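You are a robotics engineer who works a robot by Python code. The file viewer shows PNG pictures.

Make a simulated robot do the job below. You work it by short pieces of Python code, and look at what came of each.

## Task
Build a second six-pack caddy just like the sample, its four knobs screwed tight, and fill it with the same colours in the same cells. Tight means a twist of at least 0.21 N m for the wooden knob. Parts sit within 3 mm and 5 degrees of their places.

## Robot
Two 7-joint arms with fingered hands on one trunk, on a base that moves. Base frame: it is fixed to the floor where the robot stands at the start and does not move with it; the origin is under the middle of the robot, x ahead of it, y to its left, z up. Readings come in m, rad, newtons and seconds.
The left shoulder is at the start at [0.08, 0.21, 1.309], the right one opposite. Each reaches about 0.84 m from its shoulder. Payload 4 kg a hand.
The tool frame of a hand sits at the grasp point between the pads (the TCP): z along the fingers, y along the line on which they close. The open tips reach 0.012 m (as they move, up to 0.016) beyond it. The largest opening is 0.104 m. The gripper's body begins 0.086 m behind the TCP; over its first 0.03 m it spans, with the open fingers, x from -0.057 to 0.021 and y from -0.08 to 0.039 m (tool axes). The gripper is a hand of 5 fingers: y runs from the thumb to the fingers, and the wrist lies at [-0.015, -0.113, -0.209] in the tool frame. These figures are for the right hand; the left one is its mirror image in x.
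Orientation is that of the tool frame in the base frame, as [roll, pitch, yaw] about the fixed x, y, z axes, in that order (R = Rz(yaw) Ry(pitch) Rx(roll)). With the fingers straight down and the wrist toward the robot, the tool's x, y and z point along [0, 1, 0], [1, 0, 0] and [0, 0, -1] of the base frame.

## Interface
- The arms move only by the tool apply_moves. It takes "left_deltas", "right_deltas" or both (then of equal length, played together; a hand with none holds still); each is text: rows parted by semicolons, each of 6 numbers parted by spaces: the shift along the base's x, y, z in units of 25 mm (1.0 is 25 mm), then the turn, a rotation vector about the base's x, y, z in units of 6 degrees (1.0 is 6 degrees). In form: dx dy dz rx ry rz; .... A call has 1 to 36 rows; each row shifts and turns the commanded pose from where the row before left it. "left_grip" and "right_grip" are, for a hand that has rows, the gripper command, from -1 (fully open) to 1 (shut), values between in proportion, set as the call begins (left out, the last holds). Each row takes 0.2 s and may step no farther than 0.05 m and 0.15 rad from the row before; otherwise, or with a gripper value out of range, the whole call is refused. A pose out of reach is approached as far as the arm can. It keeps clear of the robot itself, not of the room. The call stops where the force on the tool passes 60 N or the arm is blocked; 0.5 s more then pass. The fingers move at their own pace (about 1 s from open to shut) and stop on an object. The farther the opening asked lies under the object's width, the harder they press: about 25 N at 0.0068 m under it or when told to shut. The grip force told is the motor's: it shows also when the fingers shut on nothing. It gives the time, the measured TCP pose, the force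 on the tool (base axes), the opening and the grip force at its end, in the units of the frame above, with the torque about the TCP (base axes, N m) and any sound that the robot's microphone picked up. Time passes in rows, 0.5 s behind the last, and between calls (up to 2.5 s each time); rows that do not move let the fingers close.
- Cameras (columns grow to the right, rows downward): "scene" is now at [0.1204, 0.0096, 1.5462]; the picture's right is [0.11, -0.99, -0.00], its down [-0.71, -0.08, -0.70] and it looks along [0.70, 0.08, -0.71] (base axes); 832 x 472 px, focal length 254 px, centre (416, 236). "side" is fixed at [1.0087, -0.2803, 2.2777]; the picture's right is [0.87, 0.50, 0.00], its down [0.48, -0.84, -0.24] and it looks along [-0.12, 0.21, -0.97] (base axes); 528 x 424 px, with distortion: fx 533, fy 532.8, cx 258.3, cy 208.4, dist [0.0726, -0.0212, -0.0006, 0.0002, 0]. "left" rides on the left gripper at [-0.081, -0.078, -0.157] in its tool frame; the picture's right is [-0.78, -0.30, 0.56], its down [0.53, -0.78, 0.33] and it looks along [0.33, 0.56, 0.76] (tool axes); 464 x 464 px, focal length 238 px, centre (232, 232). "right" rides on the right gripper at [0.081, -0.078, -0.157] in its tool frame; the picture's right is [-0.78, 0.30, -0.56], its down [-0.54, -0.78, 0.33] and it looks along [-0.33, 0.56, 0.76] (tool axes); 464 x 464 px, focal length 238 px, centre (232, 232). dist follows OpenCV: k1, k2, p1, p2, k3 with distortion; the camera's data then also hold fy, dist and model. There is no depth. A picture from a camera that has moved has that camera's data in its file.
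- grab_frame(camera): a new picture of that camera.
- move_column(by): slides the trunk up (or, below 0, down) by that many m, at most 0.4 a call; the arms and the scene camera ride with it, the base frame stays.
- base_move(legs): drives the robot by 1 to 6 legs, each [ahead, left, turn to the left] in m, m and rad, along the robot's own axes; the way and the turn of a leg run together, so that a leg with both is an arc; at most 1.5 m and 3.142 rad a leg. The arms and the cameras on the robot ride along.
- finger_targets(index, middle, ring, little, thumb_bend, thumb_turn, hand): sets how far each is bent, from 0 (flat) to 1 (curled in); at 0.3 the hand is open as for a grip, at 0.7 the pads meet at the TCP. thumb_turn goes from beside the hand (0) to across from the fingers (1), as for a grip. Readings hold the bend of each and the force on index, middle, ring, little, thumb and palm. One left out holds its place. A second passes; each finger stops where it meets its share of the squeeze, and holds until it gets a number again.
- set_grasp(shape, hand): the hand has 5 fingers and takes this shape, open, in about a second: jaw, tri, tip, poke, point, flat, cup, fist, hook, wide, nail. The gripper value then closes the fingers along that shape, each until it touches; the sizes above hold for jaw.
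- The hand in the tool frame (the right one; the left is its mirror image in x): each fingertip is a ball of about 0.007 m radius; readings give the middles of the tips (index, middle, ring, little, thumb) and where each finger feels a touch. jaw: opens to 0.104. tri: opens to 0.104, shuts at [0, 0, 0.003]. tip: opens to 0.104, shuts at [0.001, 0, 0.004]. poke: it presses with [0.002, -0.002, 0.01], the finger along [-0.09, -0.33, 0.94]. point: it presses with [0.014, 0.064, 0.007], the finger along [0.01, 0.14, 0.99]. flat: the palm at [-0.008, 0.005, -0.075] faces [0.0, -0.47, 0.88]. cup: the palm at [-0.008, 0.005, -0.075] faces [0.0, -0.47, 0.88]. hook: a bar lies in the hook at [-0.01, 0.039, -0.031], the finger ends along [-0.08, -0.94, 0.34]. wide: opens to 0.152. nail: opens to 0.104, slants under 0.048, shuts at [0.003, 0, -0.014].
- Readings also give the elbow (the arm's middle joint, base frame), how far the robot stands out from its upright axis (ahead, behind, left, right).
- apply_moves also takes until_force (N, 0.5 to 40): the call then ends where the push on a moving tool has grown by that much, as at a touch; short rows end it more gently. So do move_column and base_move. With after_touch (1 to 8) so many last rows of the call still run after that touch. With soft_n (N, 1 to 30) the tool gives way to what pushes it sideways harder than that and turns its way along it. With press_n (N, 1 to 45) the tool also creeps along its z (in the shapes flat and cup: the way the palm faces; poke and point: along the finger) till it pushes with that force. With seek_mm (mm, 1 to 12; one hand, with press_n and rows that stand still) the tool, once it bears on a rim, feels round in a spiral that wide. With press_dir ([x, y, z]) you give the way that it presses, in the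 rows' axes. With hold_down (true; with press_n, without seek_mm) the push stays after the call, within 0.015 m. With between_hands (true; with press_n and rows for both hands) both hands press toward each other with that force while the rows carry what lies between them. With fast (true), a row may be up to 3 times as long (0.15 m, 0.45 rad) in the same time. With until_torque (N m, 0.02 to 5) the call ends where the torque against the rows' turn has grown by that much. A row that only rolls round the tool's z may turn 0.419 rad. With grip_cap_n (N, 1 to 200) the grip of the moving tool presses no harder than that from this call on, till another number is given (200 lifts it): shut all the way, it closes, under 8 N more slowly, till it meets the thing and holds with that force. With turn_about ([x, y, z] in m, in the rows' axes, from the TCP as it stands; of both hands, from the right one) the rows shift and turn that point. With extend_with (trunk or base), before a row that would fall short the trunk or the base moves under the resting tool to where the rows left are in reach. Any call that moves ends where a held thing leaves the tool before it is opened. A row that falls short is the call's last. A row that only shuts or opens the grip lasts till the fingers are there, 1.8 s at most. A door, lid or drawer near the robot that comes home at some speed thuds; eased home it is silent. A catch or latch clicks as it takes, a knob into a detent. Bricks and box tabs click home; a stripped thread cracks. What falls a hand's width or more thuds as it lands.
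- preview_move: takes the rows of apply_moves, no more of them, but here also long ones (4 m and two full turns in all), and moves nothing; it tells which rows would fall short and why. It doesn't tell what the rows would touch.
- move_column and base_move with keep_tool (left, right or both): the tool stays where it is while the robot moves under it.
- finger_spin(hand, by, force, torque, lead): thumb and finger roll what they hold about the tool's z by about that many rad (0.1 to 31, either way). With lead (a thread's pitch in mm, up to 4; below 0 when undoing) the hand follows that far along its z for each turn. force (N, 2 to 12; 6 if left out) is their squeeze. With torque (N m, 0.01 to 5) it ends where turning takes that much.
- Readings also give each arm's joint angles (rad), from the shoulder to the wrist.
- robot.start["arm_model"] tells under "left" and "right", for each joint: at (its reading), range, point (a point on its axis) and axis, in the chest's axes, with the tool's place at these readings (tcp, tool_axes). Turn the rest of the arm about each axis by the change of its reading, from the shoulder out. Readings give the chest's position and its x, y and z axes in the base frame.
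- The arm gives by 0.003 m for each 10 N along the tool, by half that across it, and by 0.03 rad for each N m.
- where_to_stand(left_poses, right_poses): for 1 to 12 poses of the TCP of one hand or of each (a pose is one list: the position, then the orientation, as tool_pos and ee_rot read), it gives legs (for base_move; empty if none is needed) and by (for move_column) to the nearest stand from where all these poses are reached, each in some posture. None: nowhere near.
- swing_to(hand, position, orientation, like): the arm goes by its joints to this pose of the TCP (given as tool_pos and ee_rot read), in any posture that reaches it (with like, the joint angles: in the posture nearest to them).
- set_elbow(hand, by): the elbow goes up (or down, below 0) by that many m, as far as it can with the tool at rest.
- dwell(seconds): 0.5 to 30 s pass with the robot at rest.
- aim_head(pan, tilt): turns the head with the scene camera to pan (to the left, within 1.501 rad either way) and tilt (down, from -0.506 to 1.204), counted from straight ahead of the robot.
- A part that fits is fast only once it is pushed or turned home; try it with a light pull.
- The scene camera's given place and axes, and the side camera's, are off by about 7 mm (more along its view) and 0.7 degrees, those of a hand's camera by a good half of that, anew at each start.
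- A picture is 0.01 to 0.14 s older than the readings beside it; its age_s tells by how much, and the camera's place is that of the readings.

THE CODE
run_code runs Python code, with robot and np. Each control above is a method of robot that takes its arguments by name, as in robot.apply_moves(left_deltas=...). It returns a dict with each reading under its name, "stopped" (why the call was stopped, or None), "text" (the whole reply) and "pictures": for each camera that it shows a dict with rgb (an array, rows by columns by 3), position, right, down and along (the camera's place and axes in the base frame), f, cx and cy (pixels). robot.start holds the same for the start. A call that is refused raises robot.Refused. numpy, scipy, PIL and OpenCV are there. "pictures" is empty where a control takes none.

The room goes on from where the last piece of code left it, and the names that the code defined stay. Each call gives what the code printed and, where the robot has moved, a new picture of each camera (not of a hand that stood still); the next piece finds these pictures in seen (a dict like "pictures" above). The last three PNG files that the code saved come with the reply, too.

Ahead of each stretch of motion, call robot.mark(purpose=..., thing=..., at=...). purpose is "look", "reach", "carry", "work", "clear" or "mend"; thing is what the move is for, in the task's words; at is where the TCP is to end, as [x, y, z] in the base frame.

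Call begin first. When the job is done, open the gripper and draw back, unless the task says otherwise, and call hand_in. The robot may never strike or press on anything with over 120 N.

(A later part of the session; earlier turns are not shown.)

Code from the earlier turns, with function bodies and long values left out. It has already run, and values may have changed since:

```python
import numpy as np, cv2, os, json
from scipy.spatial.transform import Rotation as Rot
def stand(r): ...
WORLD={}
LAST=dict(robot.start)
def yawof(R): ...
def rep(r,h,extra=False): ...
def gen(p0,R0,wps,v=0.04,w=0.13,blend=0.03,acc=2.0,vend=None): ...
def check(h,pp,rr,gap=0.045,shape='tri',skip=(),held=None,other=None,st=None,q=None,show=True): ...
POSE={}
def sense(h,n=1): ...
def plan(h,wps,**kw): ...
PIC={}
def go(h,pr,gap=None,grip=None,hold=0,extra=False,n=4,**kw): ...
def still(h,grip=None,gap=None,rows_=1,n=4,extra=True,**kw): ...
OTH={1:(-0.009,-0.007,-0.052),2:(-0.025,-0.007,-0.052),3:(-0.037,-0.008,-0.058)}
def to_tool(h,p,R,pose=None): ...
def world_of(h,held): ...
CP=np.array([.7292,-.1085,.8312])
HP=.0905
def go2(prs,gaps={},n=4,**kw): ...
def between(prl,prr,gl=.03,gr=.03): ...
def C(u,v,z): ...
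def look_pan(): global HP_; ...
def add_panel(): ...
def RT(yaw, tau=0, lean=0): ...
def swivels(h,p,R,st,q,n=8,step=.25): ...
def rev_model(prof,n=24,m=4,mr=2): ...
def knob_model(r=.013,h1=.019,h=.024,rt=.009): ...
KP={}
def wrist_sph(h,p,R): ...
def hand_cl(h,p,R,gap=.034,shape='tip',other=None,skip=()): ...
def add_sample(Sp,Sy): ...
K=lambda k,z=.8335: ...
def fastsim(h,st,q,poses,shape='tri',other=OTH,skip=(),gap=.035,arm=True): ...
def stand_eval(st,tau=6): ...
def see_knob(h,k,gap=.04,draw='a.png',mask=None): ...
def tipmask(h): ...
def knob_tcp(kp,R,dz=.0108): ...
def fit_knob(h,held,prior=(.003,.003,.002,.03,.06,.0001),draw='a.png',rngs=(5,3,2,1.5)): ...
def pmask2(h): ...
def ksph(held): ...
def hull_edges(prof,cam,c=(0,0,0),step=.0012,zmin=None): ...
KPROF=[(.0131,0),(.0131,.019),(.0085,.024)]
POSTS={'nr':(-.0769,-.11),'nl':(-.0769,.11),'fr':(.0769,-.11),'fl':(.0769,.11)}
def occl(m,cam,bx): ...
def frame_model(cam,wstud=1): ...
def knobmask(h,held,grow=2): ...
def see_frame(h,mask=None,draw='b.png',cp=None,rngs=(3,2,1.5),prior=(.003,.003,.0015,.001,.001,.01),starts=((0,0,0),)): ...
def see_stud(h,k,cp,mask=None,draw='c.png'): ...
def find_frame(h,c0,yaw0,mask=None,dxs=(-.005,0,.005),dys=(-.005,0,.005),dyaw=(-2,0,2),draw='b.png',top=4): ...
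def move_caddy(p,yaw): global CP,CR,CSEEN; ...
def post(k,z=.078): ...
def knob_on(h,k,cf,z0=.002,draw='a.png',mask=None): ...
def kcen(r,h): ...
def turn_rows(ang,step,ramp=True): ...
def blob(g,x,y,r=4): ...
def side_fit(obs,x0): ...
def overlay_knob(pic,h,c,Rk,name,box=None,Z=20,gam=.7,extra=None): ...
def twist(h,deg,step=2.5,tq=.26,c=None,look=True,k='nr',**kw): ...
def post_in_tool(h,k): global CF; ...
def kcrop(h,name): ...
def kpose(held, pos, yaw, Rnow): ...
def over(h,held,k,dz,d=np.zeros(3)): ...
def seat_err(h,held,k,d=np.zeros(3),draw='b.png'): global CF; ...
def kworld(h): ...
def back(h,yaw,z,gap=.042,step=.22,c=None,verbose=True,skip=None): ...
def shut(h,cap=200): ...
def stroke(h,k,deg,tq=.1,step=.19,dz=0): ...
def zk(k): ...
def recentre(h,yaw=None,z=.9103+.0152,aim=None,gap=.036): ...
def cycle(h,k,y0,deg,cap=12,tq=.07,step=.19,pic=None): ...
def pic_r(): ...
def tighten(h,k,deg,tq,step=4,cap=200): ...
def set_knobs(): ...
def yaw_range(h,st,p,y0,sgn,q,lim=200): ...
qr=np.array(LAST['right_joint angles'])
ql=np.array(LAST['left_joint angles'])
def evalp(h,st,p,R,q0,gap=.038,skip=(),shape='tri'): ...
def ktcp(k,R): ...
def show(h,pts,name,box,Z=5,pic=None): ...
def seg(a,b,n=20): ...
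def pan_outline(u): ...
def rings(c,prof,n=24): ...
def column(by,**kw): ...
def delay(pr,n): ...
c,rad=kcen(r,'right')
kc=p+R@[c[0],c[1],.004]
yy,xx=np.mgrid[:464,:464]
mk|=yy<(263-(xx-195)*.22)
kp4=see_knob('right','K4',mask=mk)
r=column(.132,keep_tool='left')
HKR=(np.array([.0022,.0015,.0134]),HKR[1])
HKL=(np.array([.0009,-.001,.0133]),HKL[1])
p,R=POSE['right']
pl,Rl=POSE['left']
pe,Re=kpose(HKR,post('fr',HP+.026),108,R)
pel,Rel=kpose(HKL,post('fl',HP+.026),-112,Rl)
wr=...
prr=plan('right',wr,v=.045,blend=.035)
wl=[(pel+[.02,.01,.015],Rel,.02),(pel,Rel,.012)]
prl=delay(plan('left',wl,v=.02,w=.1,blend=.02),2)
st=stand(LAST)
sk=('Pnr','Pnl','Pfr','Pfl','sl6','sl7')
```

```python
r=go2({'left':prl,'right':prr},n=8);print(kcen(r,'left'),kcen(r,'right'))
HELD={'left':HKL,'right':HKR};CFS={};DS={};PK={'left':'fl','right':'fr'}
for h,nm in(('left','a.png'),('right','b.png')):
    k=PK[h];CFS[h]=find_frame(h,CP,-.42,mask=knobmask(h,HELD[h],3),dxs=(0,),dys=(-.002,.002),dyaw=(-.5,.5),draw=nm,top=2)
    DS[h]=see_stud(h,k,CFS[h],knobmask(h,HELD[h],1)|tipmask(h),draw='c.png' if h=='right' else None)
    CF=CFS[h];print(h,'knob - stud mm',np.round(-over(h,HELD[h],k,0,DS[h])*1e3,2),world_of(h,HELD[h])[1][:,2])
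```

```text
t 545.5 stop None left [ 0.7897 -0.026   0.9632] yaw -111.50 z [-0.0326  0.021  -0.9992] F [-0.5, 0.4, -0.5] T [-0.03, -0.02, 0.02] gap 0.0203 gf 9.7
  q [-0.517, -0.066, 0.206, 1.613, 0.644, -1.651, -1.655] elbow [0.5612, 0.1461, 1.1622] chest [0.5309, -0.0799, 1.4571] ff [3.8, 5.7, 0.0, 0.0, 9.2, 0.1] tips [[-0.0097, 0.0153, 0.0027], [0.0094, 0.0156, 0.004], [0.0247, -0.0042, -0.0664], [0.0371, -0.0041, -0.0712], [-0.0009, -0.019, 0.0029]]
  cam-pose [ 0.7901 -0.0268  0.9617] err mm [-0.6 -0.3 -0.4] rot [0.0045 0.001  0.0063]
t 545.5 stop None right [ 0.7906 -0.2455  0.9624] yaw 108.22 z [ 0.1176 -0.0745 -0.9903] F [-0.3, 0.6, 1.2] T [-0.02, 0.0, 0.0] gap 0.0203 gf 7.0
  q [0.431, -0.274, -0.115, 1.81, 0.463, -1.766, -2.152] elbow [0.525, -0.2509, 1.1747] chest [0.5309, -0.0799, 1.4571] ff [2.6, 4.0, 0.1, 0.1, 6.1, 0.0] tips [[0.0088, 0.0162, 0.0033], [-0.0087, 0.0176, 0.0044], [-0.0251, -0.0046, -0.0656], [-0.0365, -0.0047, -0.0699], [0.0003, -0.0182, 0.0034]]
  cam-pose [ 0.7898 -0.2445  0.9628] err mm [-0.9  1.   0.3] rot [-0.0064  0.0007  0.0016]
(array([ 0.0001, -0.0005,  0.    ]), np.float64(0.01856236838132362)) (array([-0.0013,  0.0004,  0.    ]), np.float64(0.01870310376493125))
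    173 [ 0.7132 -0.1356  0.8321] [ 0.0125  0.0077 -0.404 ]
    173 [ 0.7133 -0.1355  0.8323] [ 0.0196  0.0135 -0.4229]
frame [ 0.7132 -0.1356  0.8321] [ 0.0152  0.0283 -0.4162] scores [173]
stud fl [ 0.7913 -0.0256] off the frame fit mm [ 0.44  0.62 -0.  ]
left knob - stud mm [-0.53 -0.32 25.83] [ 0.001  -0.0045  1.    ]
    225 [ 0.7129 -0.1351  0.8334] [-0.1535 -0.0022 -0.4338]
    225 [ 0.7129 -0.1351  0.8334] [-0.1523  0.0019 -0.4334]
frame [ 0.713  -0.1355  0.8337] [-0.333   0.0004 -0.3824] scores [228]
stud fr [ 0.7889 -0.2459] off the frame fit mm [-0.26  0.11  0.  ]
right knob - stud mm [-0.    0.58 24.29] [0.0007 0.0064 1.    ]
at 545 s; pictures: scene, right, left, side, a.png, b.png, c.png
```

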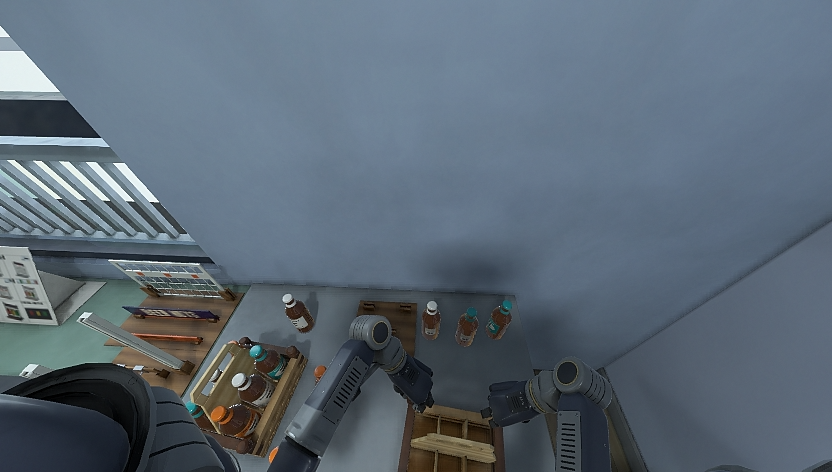

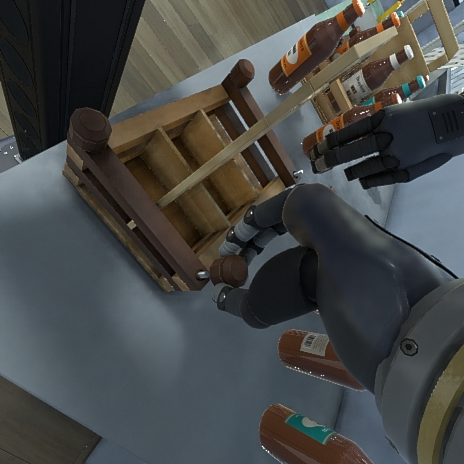

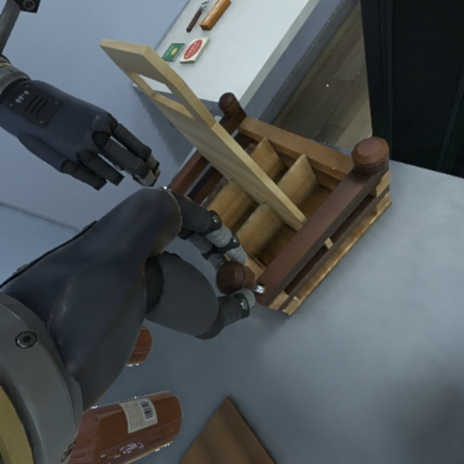

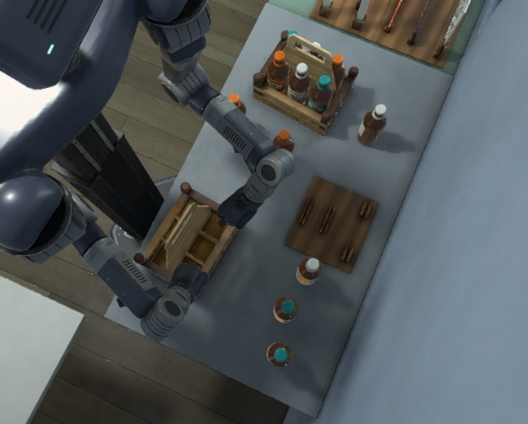

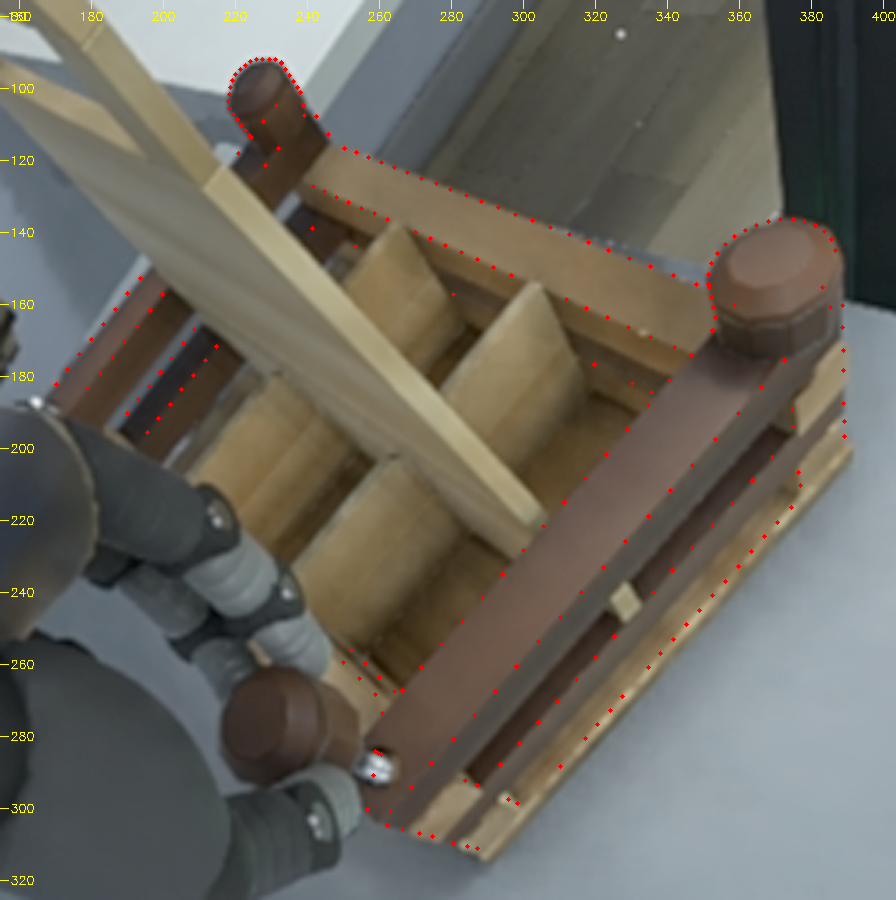

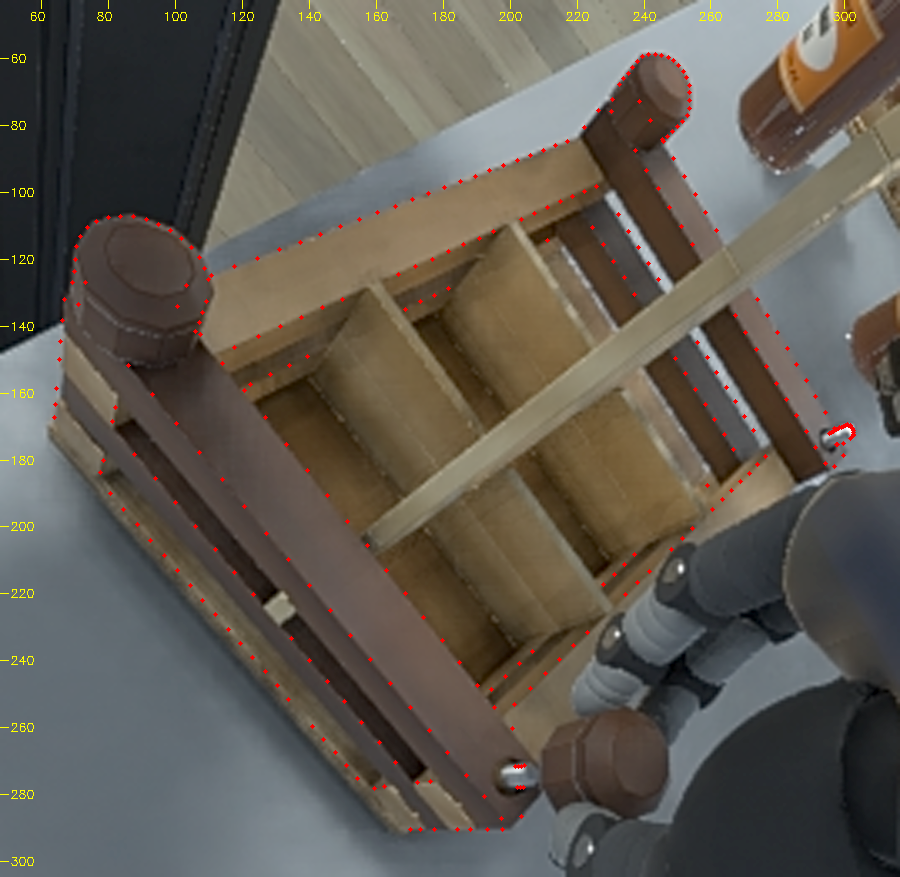

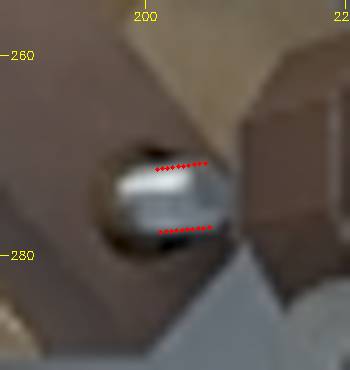

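```python
DS={'left':np.array([.0002,.0003,0]),'right':np.array([-.0001,0,0])}
def both_err(draw=False):
    global CF
    E={}
    for h in('left','right'):
        CF=CFS[h];E[h]=seat_err(h,HELD[h],PK[h],DS[h],draw=None);CFS[h]=CF
    return E
prs={}
for h in('left','right'):
    CF=CFS[h];p,R=POSE[h];mv=over(h,HELD[h],PK[h],.003,DS[h]);mv[:2]*=.6;prs[h]=gen(p,R,[(p+mv,R)],v=.007)
r=go2(prs,until_force=5);E=both_err();print(kcen(r,'left'),kcen(r,'right'))
```

```text
t 547.1 stop None left [ 0.7917 -0.027   0.9391] yaw -111.96 z [-0.0339  0.0229 -0.9992] F [-0.2, 0.4, 0.0] T [0.0, 0.01, 0.01] gap 0.0201 gf 10.1
  q [-0.515, -0.061, 0.204, 1.534, 0.641, -1.595, -1.703] elbow [0.5609, 0.1482, 1.1585] chest [0.531, -0.0799, 1.4571] ff [3.4, 6.5, 0.0, 0.1, 9.7, 0.0] tips [[-0.0097, 0.0153, 0.0027], [0.0094, 0.0156, 0.004], [0.0247, -0.0042, -0.0664], [0.0371, -0.0041, -0.0712], [-0.0004, -0.0181, 0.0029]]
  cam-pose [ 0.7894 -0.0276  0.9403] err mm [-0.8 -0.8  1.4] rot [ 0.0001  0.0019 -0.0045]
t 547.1 stop None right [ 0.7915 -0.2455  0.9414] yaw 108.22 z [ 0.1176 -0.0745 -0.9903] F [0.2, 0.3, -0.1] T [-0.02, 0.0, 0.0] gap 0.0203 gf 7.4
  q [0.428, -0.271, -0.108, 1.737, 0.459, -1.707, -2.187] elbow [0.5278, -0.2502, 1.1756] chest [0.531, -0.0799, 1.4571] ff [2.5, 3.9, 0.0, 0.0, 6.0, 0.0] tips [[0.0088, 0.0162, 0.0033], [-0.0087, 0.0176, 0.0044], [-0.0251, -0.0046, -0.0656], [-0.0365, -0.0047, -0.0699], [0.0003, -0.0182, 0.0034]]
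  cam-pose [ 0.79   -0.2456  0.9408] err mm [ 0.1 -0.7 -0.7] rot [0.0017 0.0014 0.0001]
frame [ 0.7122 -0.1366  0.8333] [-0.0118  0.0209 -0.1624] scores [176]
knob bottom - stud top mm [ 0.45 -0.15  3.23]
frame [ 0.7125 -0.1353  0.8333] [-0.2806  0.0551 -0.3753] scores [199]
knob bottom - stud top mm [ 0.34 -0.51  2.95]
(array([0.0001, 0.    , 0.    ]), np.float64(0.01813848053095944)) (array([-0.0013,  0.0004,  0.    ]), np.float64(0.01870310376493125))
at 547 s; pictures: scene, right, left, side
```

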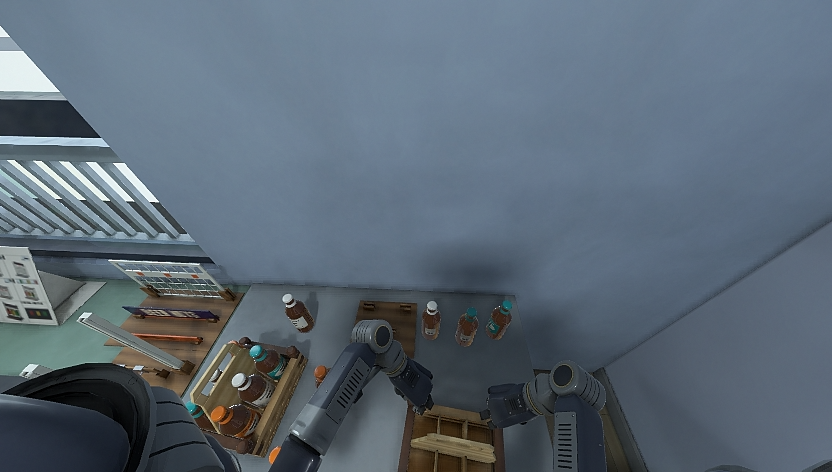

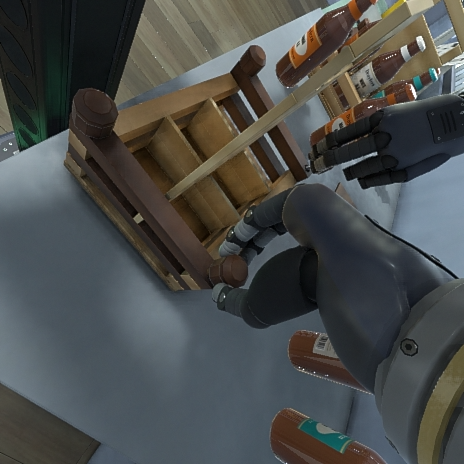

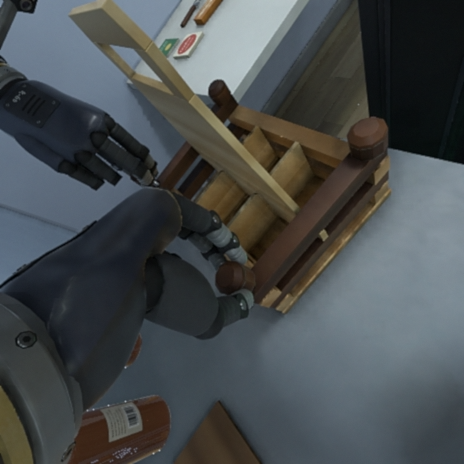

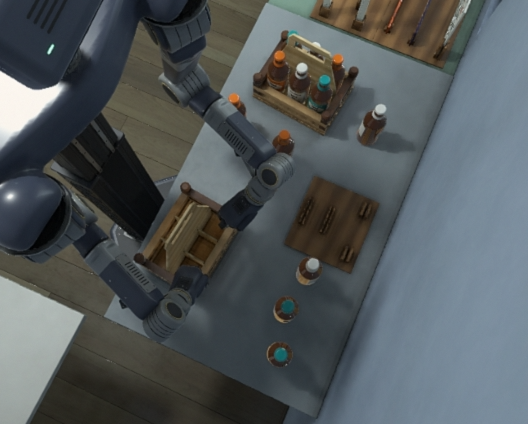

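```python
prs={}
for h in('left','right'):
    p,R=POSE[h];e=E[h];prs[h]=gen(p,R,[(p+[-e[0]*.5,-e[1]*.5,-e[2]-.0095],R)],v=.0015,acc=1)
r=go2(prs,until_force=3);E=both_err();print(kcen(r,'left'),kcen(r,'right'))
```

```text
t 548.7 stop stopped in row 6 (left hand): the force on the tool changed by as much as was asked; the commanded pose now lies on the row's line, as far along as the tool got left [ 0.791  -0.0254  0.9361] yaw -111.96 z [-0.0339  0.0229 -0.9992] F [-0.2, -0.1, 0.9] T [0.03, -0.01, 0.01] gap 0.0195 gf 10.4
  q [-0.515, -0.061, 0.204, 1.52, 0.639, -1.587, -1.71] elbow [0.5609, 0.1482, 1.1585] chest [0.5308, -0.0797, 1.457] ff [2.9, 5.2, 0.1, 0.1, 8.4, 0.0] tips [[-0.0082, 0.0128, 0.0026], [0.0101, 0.0149, 0.003], [0.0247, -0.0042, -0.0664], [0.0371, -0.0041, -0.0712], [-0.0002, -0.0157, 0.002]]
  cam-pose [ 0.7912 -0.0267  0.9365] err mm [2.  0.8 8.9] rot [ 0.0005 -0.0018 -0.001 ]
t 548.7 stop stopped in row 6 (left hand): the force on the tool changed by as much as was asked; the commanded pose now lies on the row's line, as far along as the tool got right [ 0.7897 -0.2464  0.9345] yaw 108.22 z [ 0.1176 -0.0745 -0.9903] F [-0.7, 0.8, -0.8] T [-0.02, 0.0, 0.02] gap 0.0198 gf 6.9
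  q [0.426, -0.276, -0.106, 1.723, 0.459, -1.689, -2.196] elbow [0.5241, -0.2534, 1.1715] chest [0.5308, -0.0797, 1.457] ff [2.3, 4.0, 0.0, 0.0, 5.7, 0.0] tips [[0.0088, 0.0162, 0.0033], [-0.009, 0.0171, 0.0037], [-0.025, -0.0035, -0.0659], [-0.0368, -0.0054, -0.0701], [0.0, -0.0163, 0.003]]
  cam-pose [ 0.789  -0.2462  0.9366] err mm [-0.8 -0.9  8.2] rot [-0.0006 -0.0016 -0.0001]
frame [ 0.7143 -0.1363  0.8328] [-0.0288 -0.0138 -0.3237] scores [172]
knob bottom - stud top mm [-0.06  0.49 -0.16]
frame [ 0.7131 -0.1366  0.8335] [-0.2495  0.0476 -0.36  ] scores [181]
knob bottom - stud top mm [-1.21  0.23 -1.48]
(array([0.0025, 0.0004, 0.    ]), np.float64(0.016350794079114772)) (array([-0.0009,  0.0014,  0.    ]), np.float64(0.01769905418406528))
at 549 s; pictures: scene, right, left, side
```

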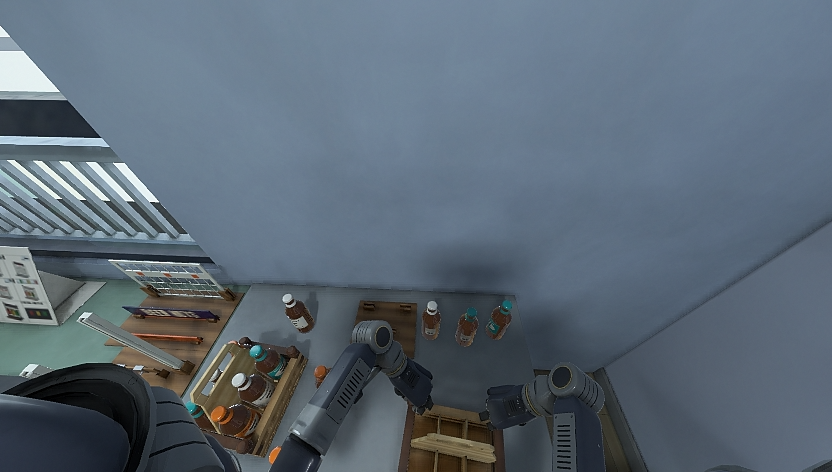

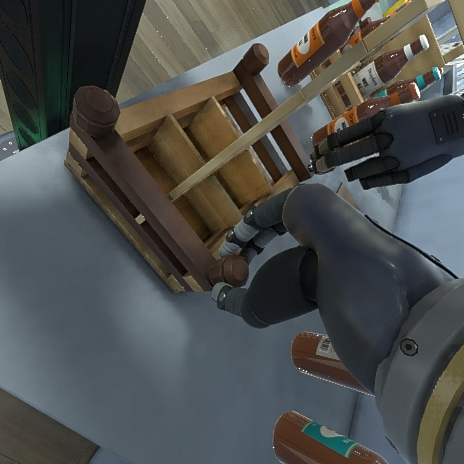

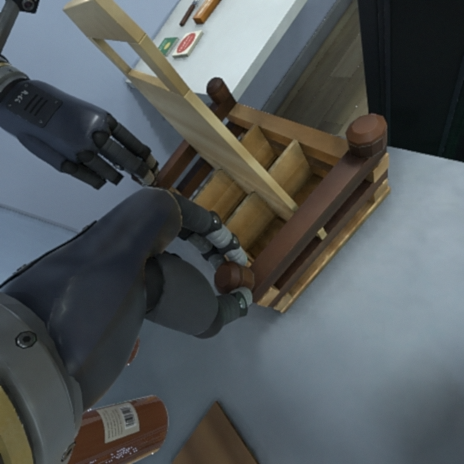

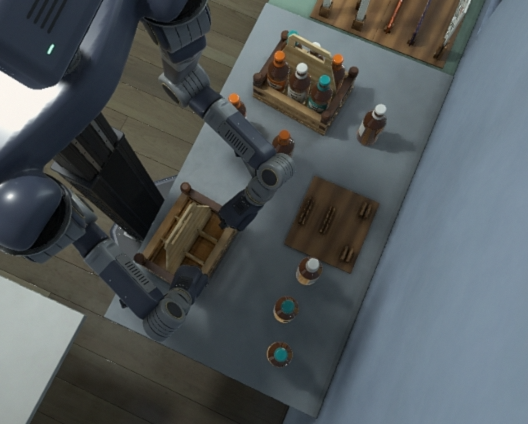

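```python
PIC['left']=sense('left',10);PIC['right']=sense('right',10)
kb,kR=world_of('left',HKL);s=CFS['left'][0]+CFS['left'][1]@[*POSTS['fl'],0]
show('left',[(rings(kb,KPROF),'yellow'),(rings(s,[(.003,HP),(.003,.078)]),'red')],'a.png',(200,235,290,325),10)
kb2,_=world_of('right',HKR);s2=CFS['right'][0]+CFS['right'][1]@[*POSTS['fr'],0]
show('right',[(rings(kb2,KPROF),'yellow'),(rings(s2,[(.003,HP),(.003,.078)]),'red')],'b.png',(180,230,270,320),10)
s3=CFS['right'][0]+CFS['right'][1]@[*POSTS['fl'],0]
show('right',[(rings(s3,[(.003,HP),(.003,.078)]),'red')],'c.png',(285,135,345,195),15)
print(LAST['left_touch'],LAST['right_touch'])
```

```text
[[-0.0054, 0.0087, 0.0029], [0.0077, 0.0121, 0.0039], None, None, [0.0004, -0.0128, 0.0019]] [[0.006, 0.0115, 0.0043], [-0.0086, 0.0132, 0.0043], None, None, [-0.0008, -0.0122, 0.0027]]
at 549 s; pictures: a.png, b.png, c.png
```

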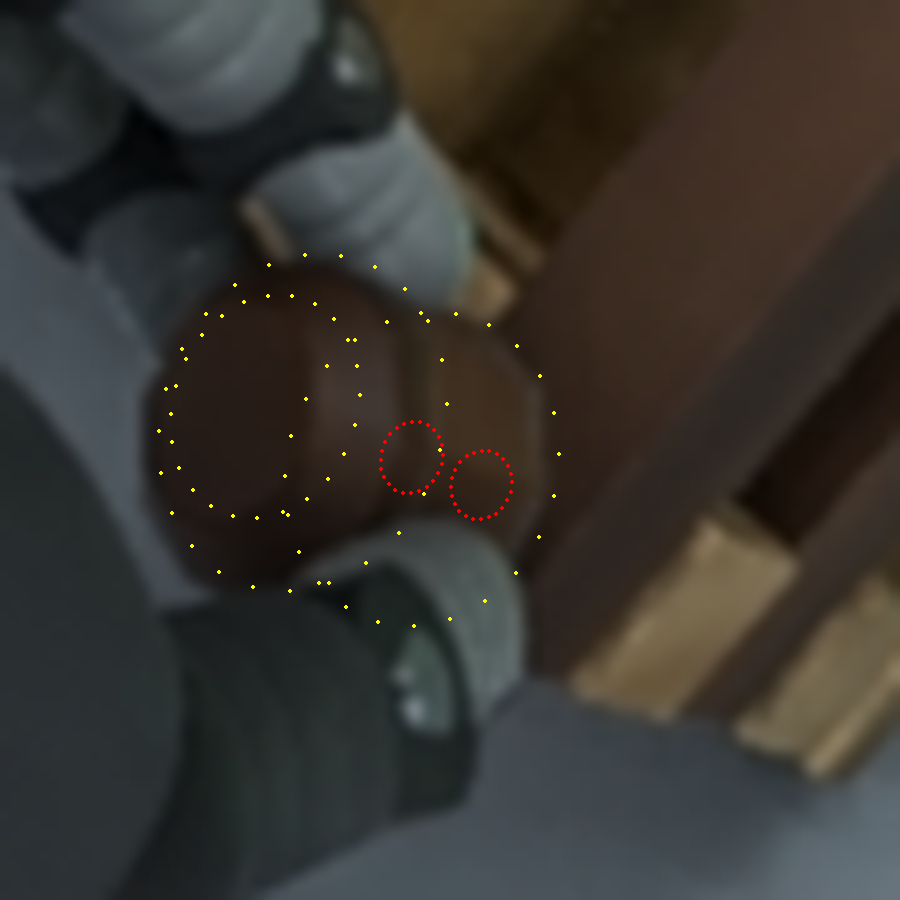

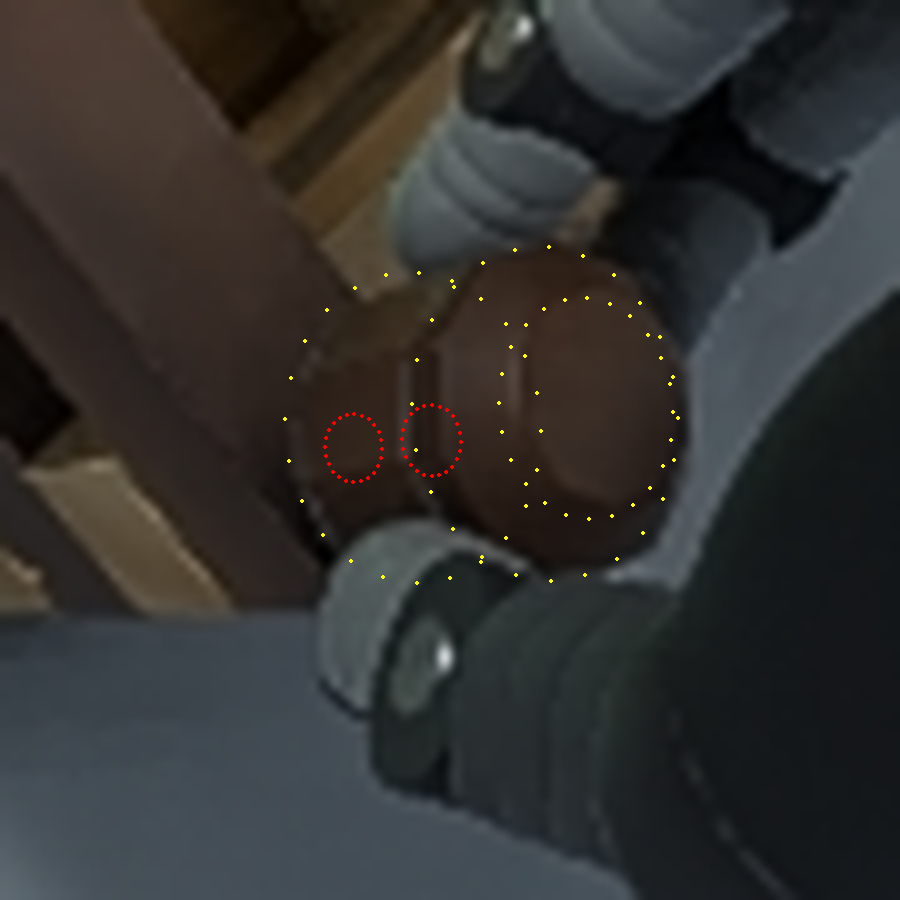

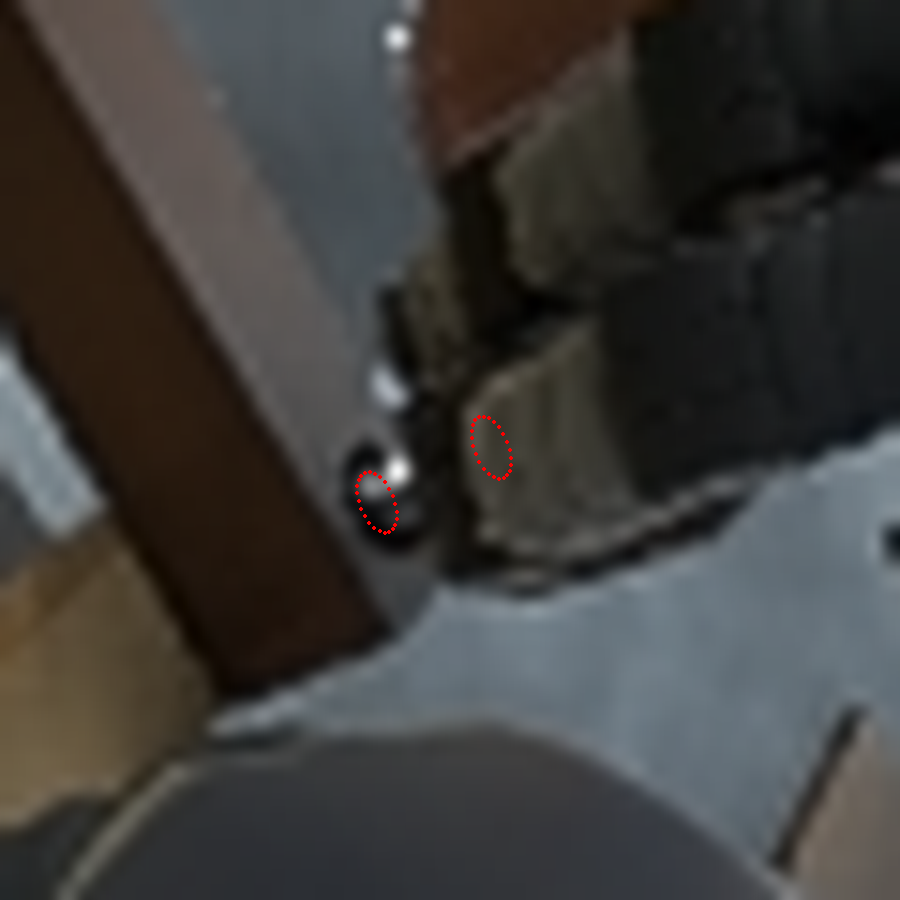

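```python
HKL=(np.array([.0015,-.0008,.0129]),Rot.align_vectors([[.05,0,-1]],[HKL[1][:,2]])[0].as_matrix()@HKL[1]);HELD['left']=HKL
HKR=(np.array([.0014,.0014,.0131]),HKR[1]);HELD['right']=HKR
pl,Rl=POSE['left'];s=CFS['left'][0]+CFS['left'][1]@(np.array([*POSTS['fl'],HP])+DS['left'])
pe,Re=kpose(HKL,s+[0,0,.002]-Rl[:,0]*.0005,yawof(Rl),Rl);print(pe-pl,np.degrees(Rot.from_matrix(Re@Rl.T).as_rotvec()))
prl=gen(pl,Rl,[(pl+[0,0,.002],Rl),(pe,Re)],v=.002,w=.03,blend=.001,acc=1)
p,R=POSE['right'];CF=CFS['right'];e=-over('right',HKR,'fr',0,DS['right']);print(e)
prr=gen(p,R,[(p+[-e[0]*.5,-e[1]*.5,-e[2]-.0092],R)],v=.0014,acc=1)
robot.mark(purpose='mend',thing='wooden knob',at=[float(x) for x in pe-[0,0,.010]])
r=go2({'left':prl,'right':prr},until_force=3,n=8);E=both_err();print(kcen(r,'left'),kcen(r,'right'))
kb,kR=world_of('left',HKL);s=CFS['left'][0]+CFS['left'][1]@[*POSTS['fl'],0]
show('left',[(rings(kb,KPROF),'yellow'),(rings(s,[(.003,HP),(.003,.078)]),'red')],'a.png',(200,235,290,325),10)
kb2,_=world_of('right',HKR);s2=CFS['right'][0]+CFS['right'][1]@[*POSTS['fr'],0]
show('right',[(rings(kb2,KPROF),'yellow'),(rings(s2,[(.003,HP),(.003,.078)]),'red')],'b.png',(180,230,270,320),10)
```

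```text
[-0.0019  0.0006  0.0017] [-2.2861 -4.6121 -0.0178]
[-0.0005  0.0004 -0.0011]
t 550.6 stop None left [ 0.7888 -0.0252  0.9373] yaw -111.99 z [ 0.0519 -0.0182 -0.9985] F [1.1, -0.9, 0.1] T [0.0, -0.01, 0.01] gap 0.0195 gf 10.0
  q [-0.511, -0.133, 0.201, 1.585, 0.672, -1.508, -1.772] elbow [0.5447, 0.1553, 1.1615] chest [0.5306, -0.0797, 1.4571] ff [2.9, 5.7, 0.0, 0.0, 7.9, 0.1] tips [[-0.0082, 0.0128, 0.0026], [0.0101, 0.0149, 0.003], [0.0247, -0.0042, -0.0664], [0.0371, -0.0041, -0.0712], [-0.0002, -0.0157, 0.002]]
  cam-pose [ 0.7892 -0.0262  0.9371] err mm [-0.1 -0.1 -1. ] rot [-0.0006 -0.0043 -0.001 ]
t 550.6 stop None right [ 0.7904 -0.2456  0.929 ] yaw 108.22 z [ 0.1188 -0.072  -0.9903] F [-0.2, 1.0, -0.1] T [0.1, 0.02, -0.01] gap 0.019 gf 7.2
  q [0.424, -0.269, -0.105, 1.691, 0.461, -1.669, -2.208] elbow [0.5269, -0.2499, 1.1715] chest [0.5306, -0.0797, 1.4571] ff [3.0, 5.2, 0.0, 0.0, 6.8, 0.1] tips [[0.0079, 0.0163, 0.0038], [-0.0096, 0.0164, 0.0022], [-0.025, -0.0035, -0.0659], [-0.0368, -0.0054, -0.0701], [-0.0001, -0.0183, 0.0032]]
  cam-pose [ 0.7902 -0.2445  0.9281] err mm [ 1.   1.9 -0.3] rot [ 0.0012  0.0003 -0.0004]
frame [ 0.7149 -0.1365  0.8326] [ 0.0606 -0.0254 -0.0346] scores [171]
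knob bottom - stud top mm [-0.51  0.14  1.06]
frame [ 0.7142 -0.1351  0.8332] [-0.2848  0.0834 -0.1142] scores [199]
knob bottom - stud top mm [-0.88  0.22 -9.27]
(array([0.0025, 0.0004, 0.    ]), np.float64(0.016350794079114772)) (array([-0.0009,  0.0001,  0.    ]), np.float64(0.018438978396091977))
at 551 s; pictures: scene, right, left, side, a.png, b.png
```

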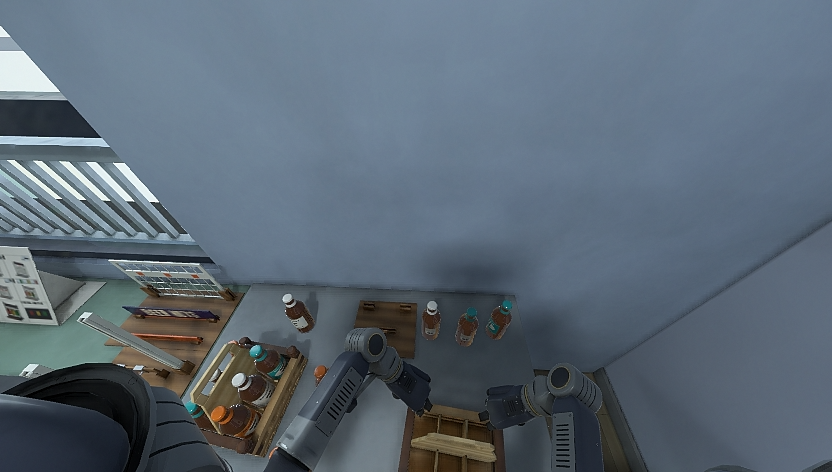

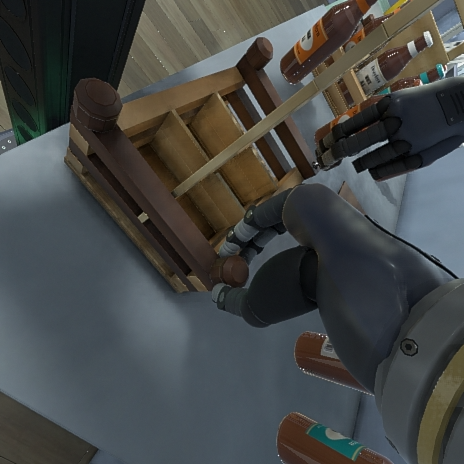

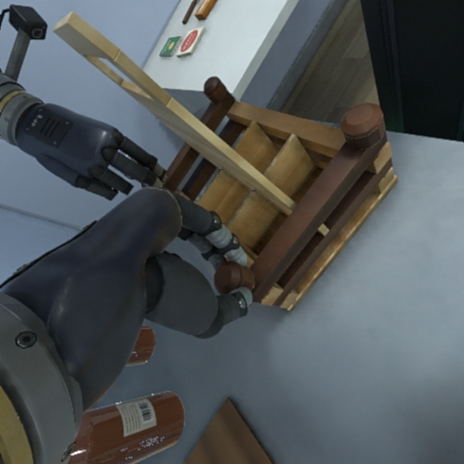

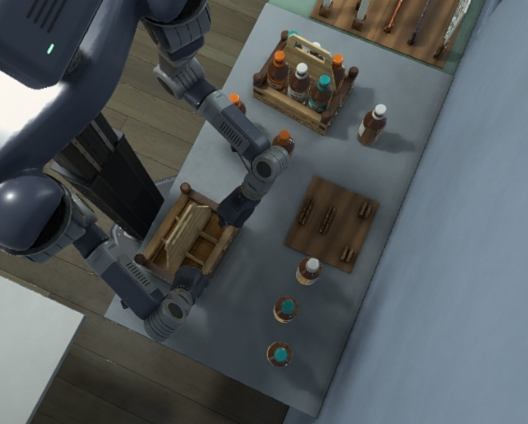

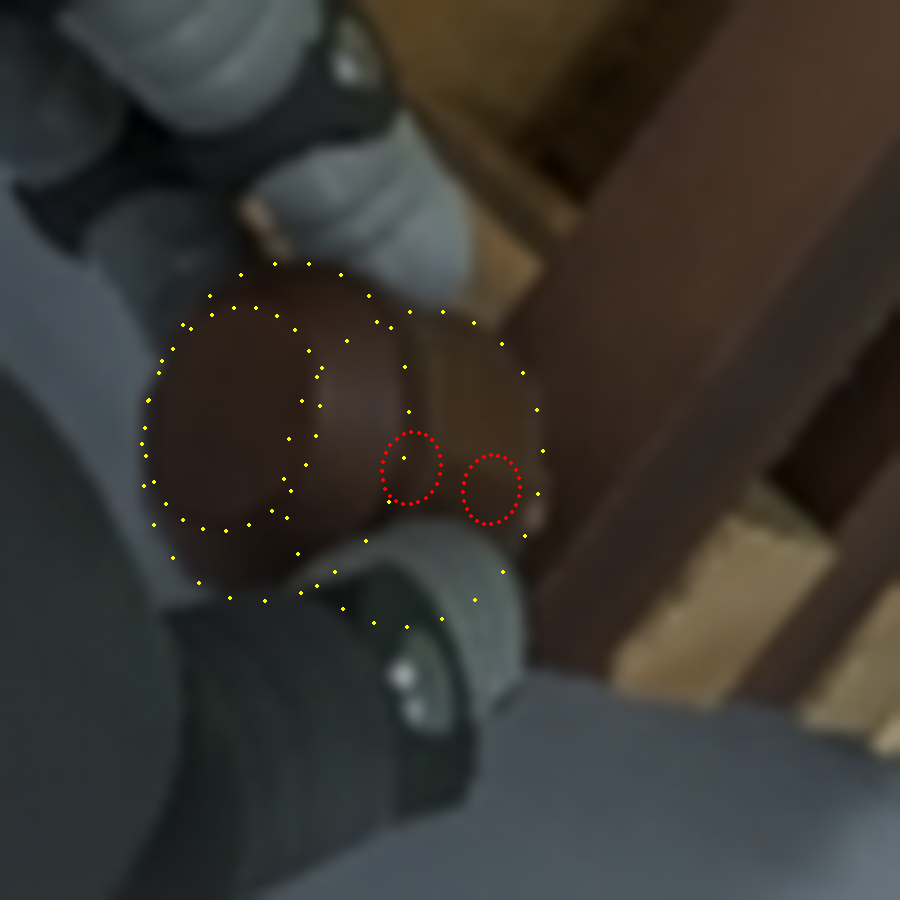

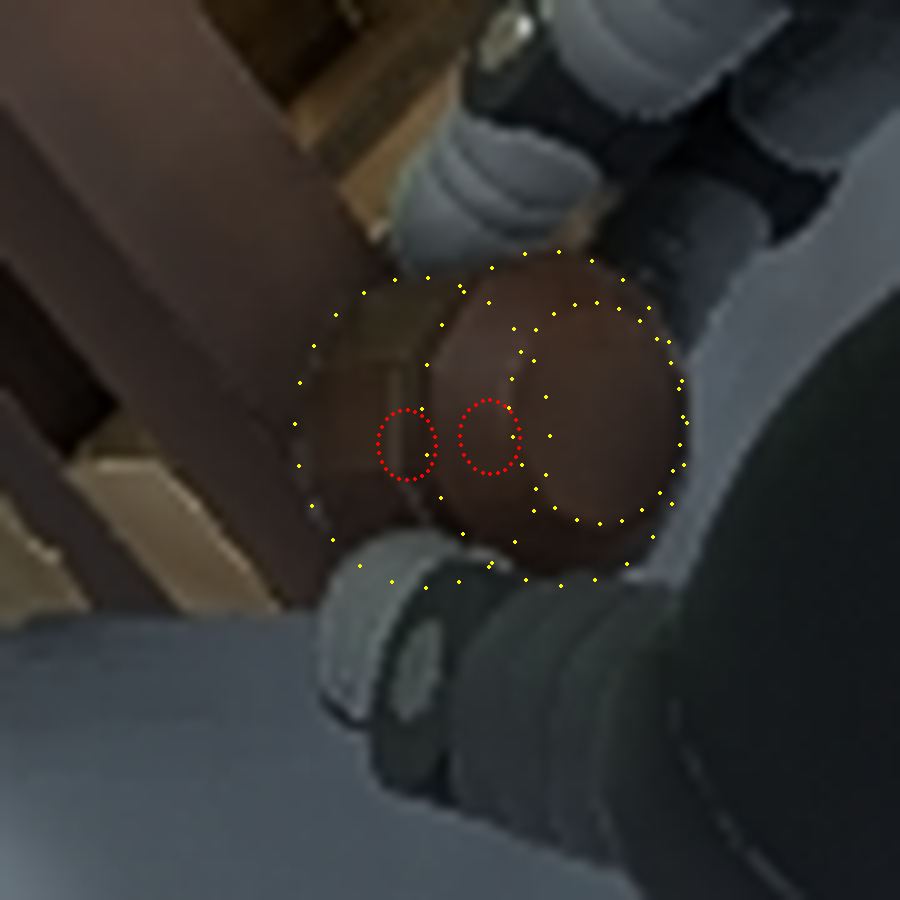

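```python
p,R=POSE['left']
r=go('left',gen(p,R,[(p+[0,0,-.0108],R)],v=.0012,acc=1),until_force=2.5,extra=True,n=8)
CF=CFS['left'];e=seat_err('left',HKL,'fl',DS['left'],draw=None);CFS['left']=CF;print(kcen(r,'left'),r['right_ft_force'])
kb,kR=world_of('left',HKL);s=CFS['left'][0]+CFS['left'][1]@[*POSTS['fl'],0]
show('left',[(rings(kb,KPROF),'yellow'),(rings(s,[(.003,HP),(.003,.078)]),'red')],'a.png',(200,235,290,325),10)
```

```text
t 552.0 stop stopped in row 4 (left hand): the force on the tool changed by as much as was asked; the commanded pose now lies on the row's line, as far along as the tool got left [ 0.7884 -0.0242  0.9356] yaw -111.99 z [ 0.0527 -0.0163 -0.9985] F [0.2, 0.3, -1.5] T [0.0, 0.02, 0.02] gap 0.0186 gf 10.2
  q [-0.511, -0.133, 0.199, 1.58, 0.672, -1.503, -1.775] elbow [0.5447, 0.1553, 1.1615] chest [0.5308, -0.0796, 1.457] ff [3.0, 5.7, 0.0, 0.0, 8.0, 0.0] tips [[-0.0082, 0.0128, 0.0026], [0.0091, 0.015, 0.0042], [0.0247, -0.0042, -0.0664], [0.0371, -0.0041, -0.0712], [-0.0008, -0.0174, 0.0017]]
  cam-pose [ 0.7888 -0.0256  0.9339] yaw -111.96 err mm [-0.4  0.6  7.5] rot [0.0015 0.0001 0.0008]
frame [ 0.7148 -0.136   0.8311] [ 0.1455 -0.0198 -0.0258] scores [174]
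knob bottom - stud top mm [-0.85  0.33 -0.8 ]
(array([ 0.0023, -0.0006,  0.    ]), np.float64(0.017049677508103)) [-1.9, -0.4, 0.1]
at 552 s; pictures: scene, side, a.png
```

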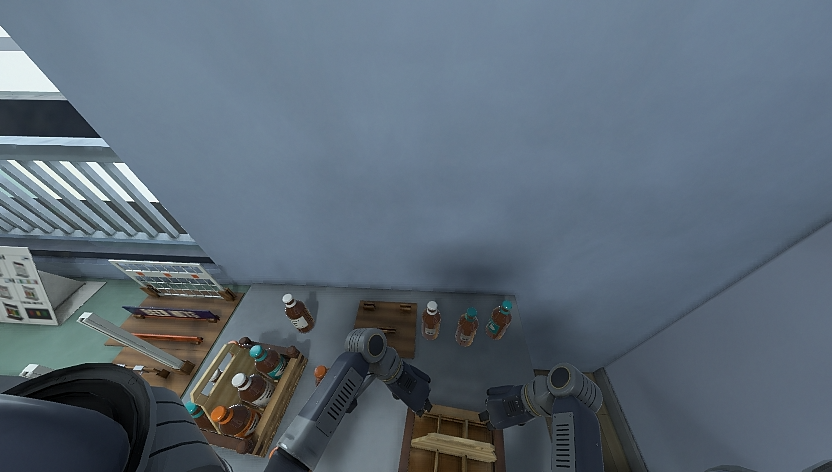

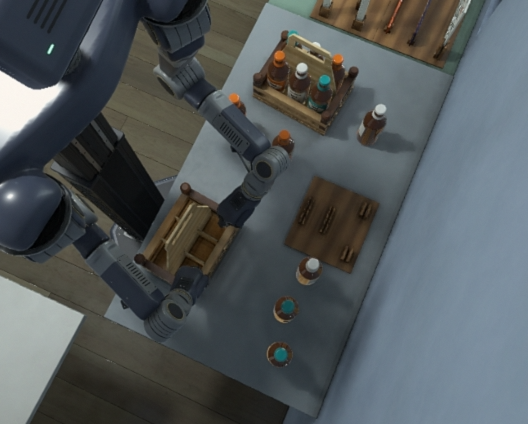

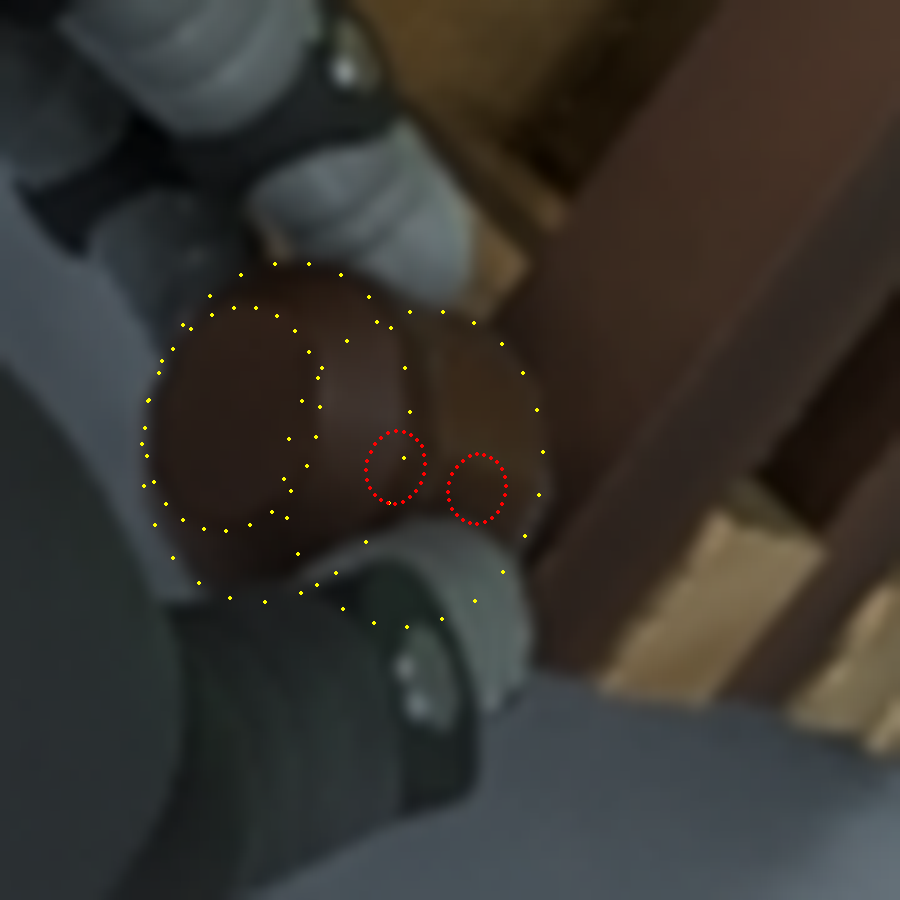

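```python
p,R=POSE['left']
r=go('left',gen(p,R,[(p+[0,0,-.0085],R)],v=.0010,acc=1),until_force=5,extra=True,n=8)
CF=CFS['left'];e=seat_err('left',HKL,'fl',DS['left'],draw=None);CFS['left']=CF;print(kcen(r,'left'),r['right_ft_force'])
kb,kR=world_of('left',HKL);s=CFS['left'][0]+CFS['left'][1]@[*POSTS['fl'],0]
show('left',[(rings(kb,KPROF),'yellow'),(rings(s,[(.003,HP),(.003,.078)]),'red')],'a.png',(200,235,290,325),10)
```

```text
t 554.2 stop None left [ 0.7888 -0.0254  0.9281] yaw -111.99 z [ 0.0519 -0.0182 -0.9985] F [-0.7, 2.3, 1.7] T [-0.05, 0.01, -0.01] gap 0.0185 gf 9.8
  q [-0.51, -0.129, 0.197, 1.552, 0.674, -1.484, -1.789] elbow [0.5441, 0.155, 1.1609] chest [0.53, -0.0796, 1.4572] ff [2.5, 5.2, 0.0, 0.1, 9.4, 0.1] tips [[-0.0082, 0.0128, 0.0026], [0.0081, 0.0142, 0.0024], [0.0247, -0.0042, -0.0664], [0.0371, -0.0041, -0.0712], [-0.0013, -0.0163, 0.0023]]
  cam-pose [ 0.7889 -0.0264  0.9287] yaw -111.90 err mm [ 0.2 -0.8  3.3] rot [-0.0041  0.0009  0.0011]
frame [ 0.7148 -0.1372  0.8337] [0.0125 0.007  0.0681] scores [172]
knob bottom - stud top mm [-0.54  0.33 -8.38]
(array([ 0.0011, -0.0004,  0.    ]), np.float64(0.01613213910936904)) [-0.4, -0.4, -0.6]
at 554 s; pictures: scene, left, side, a.png
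```

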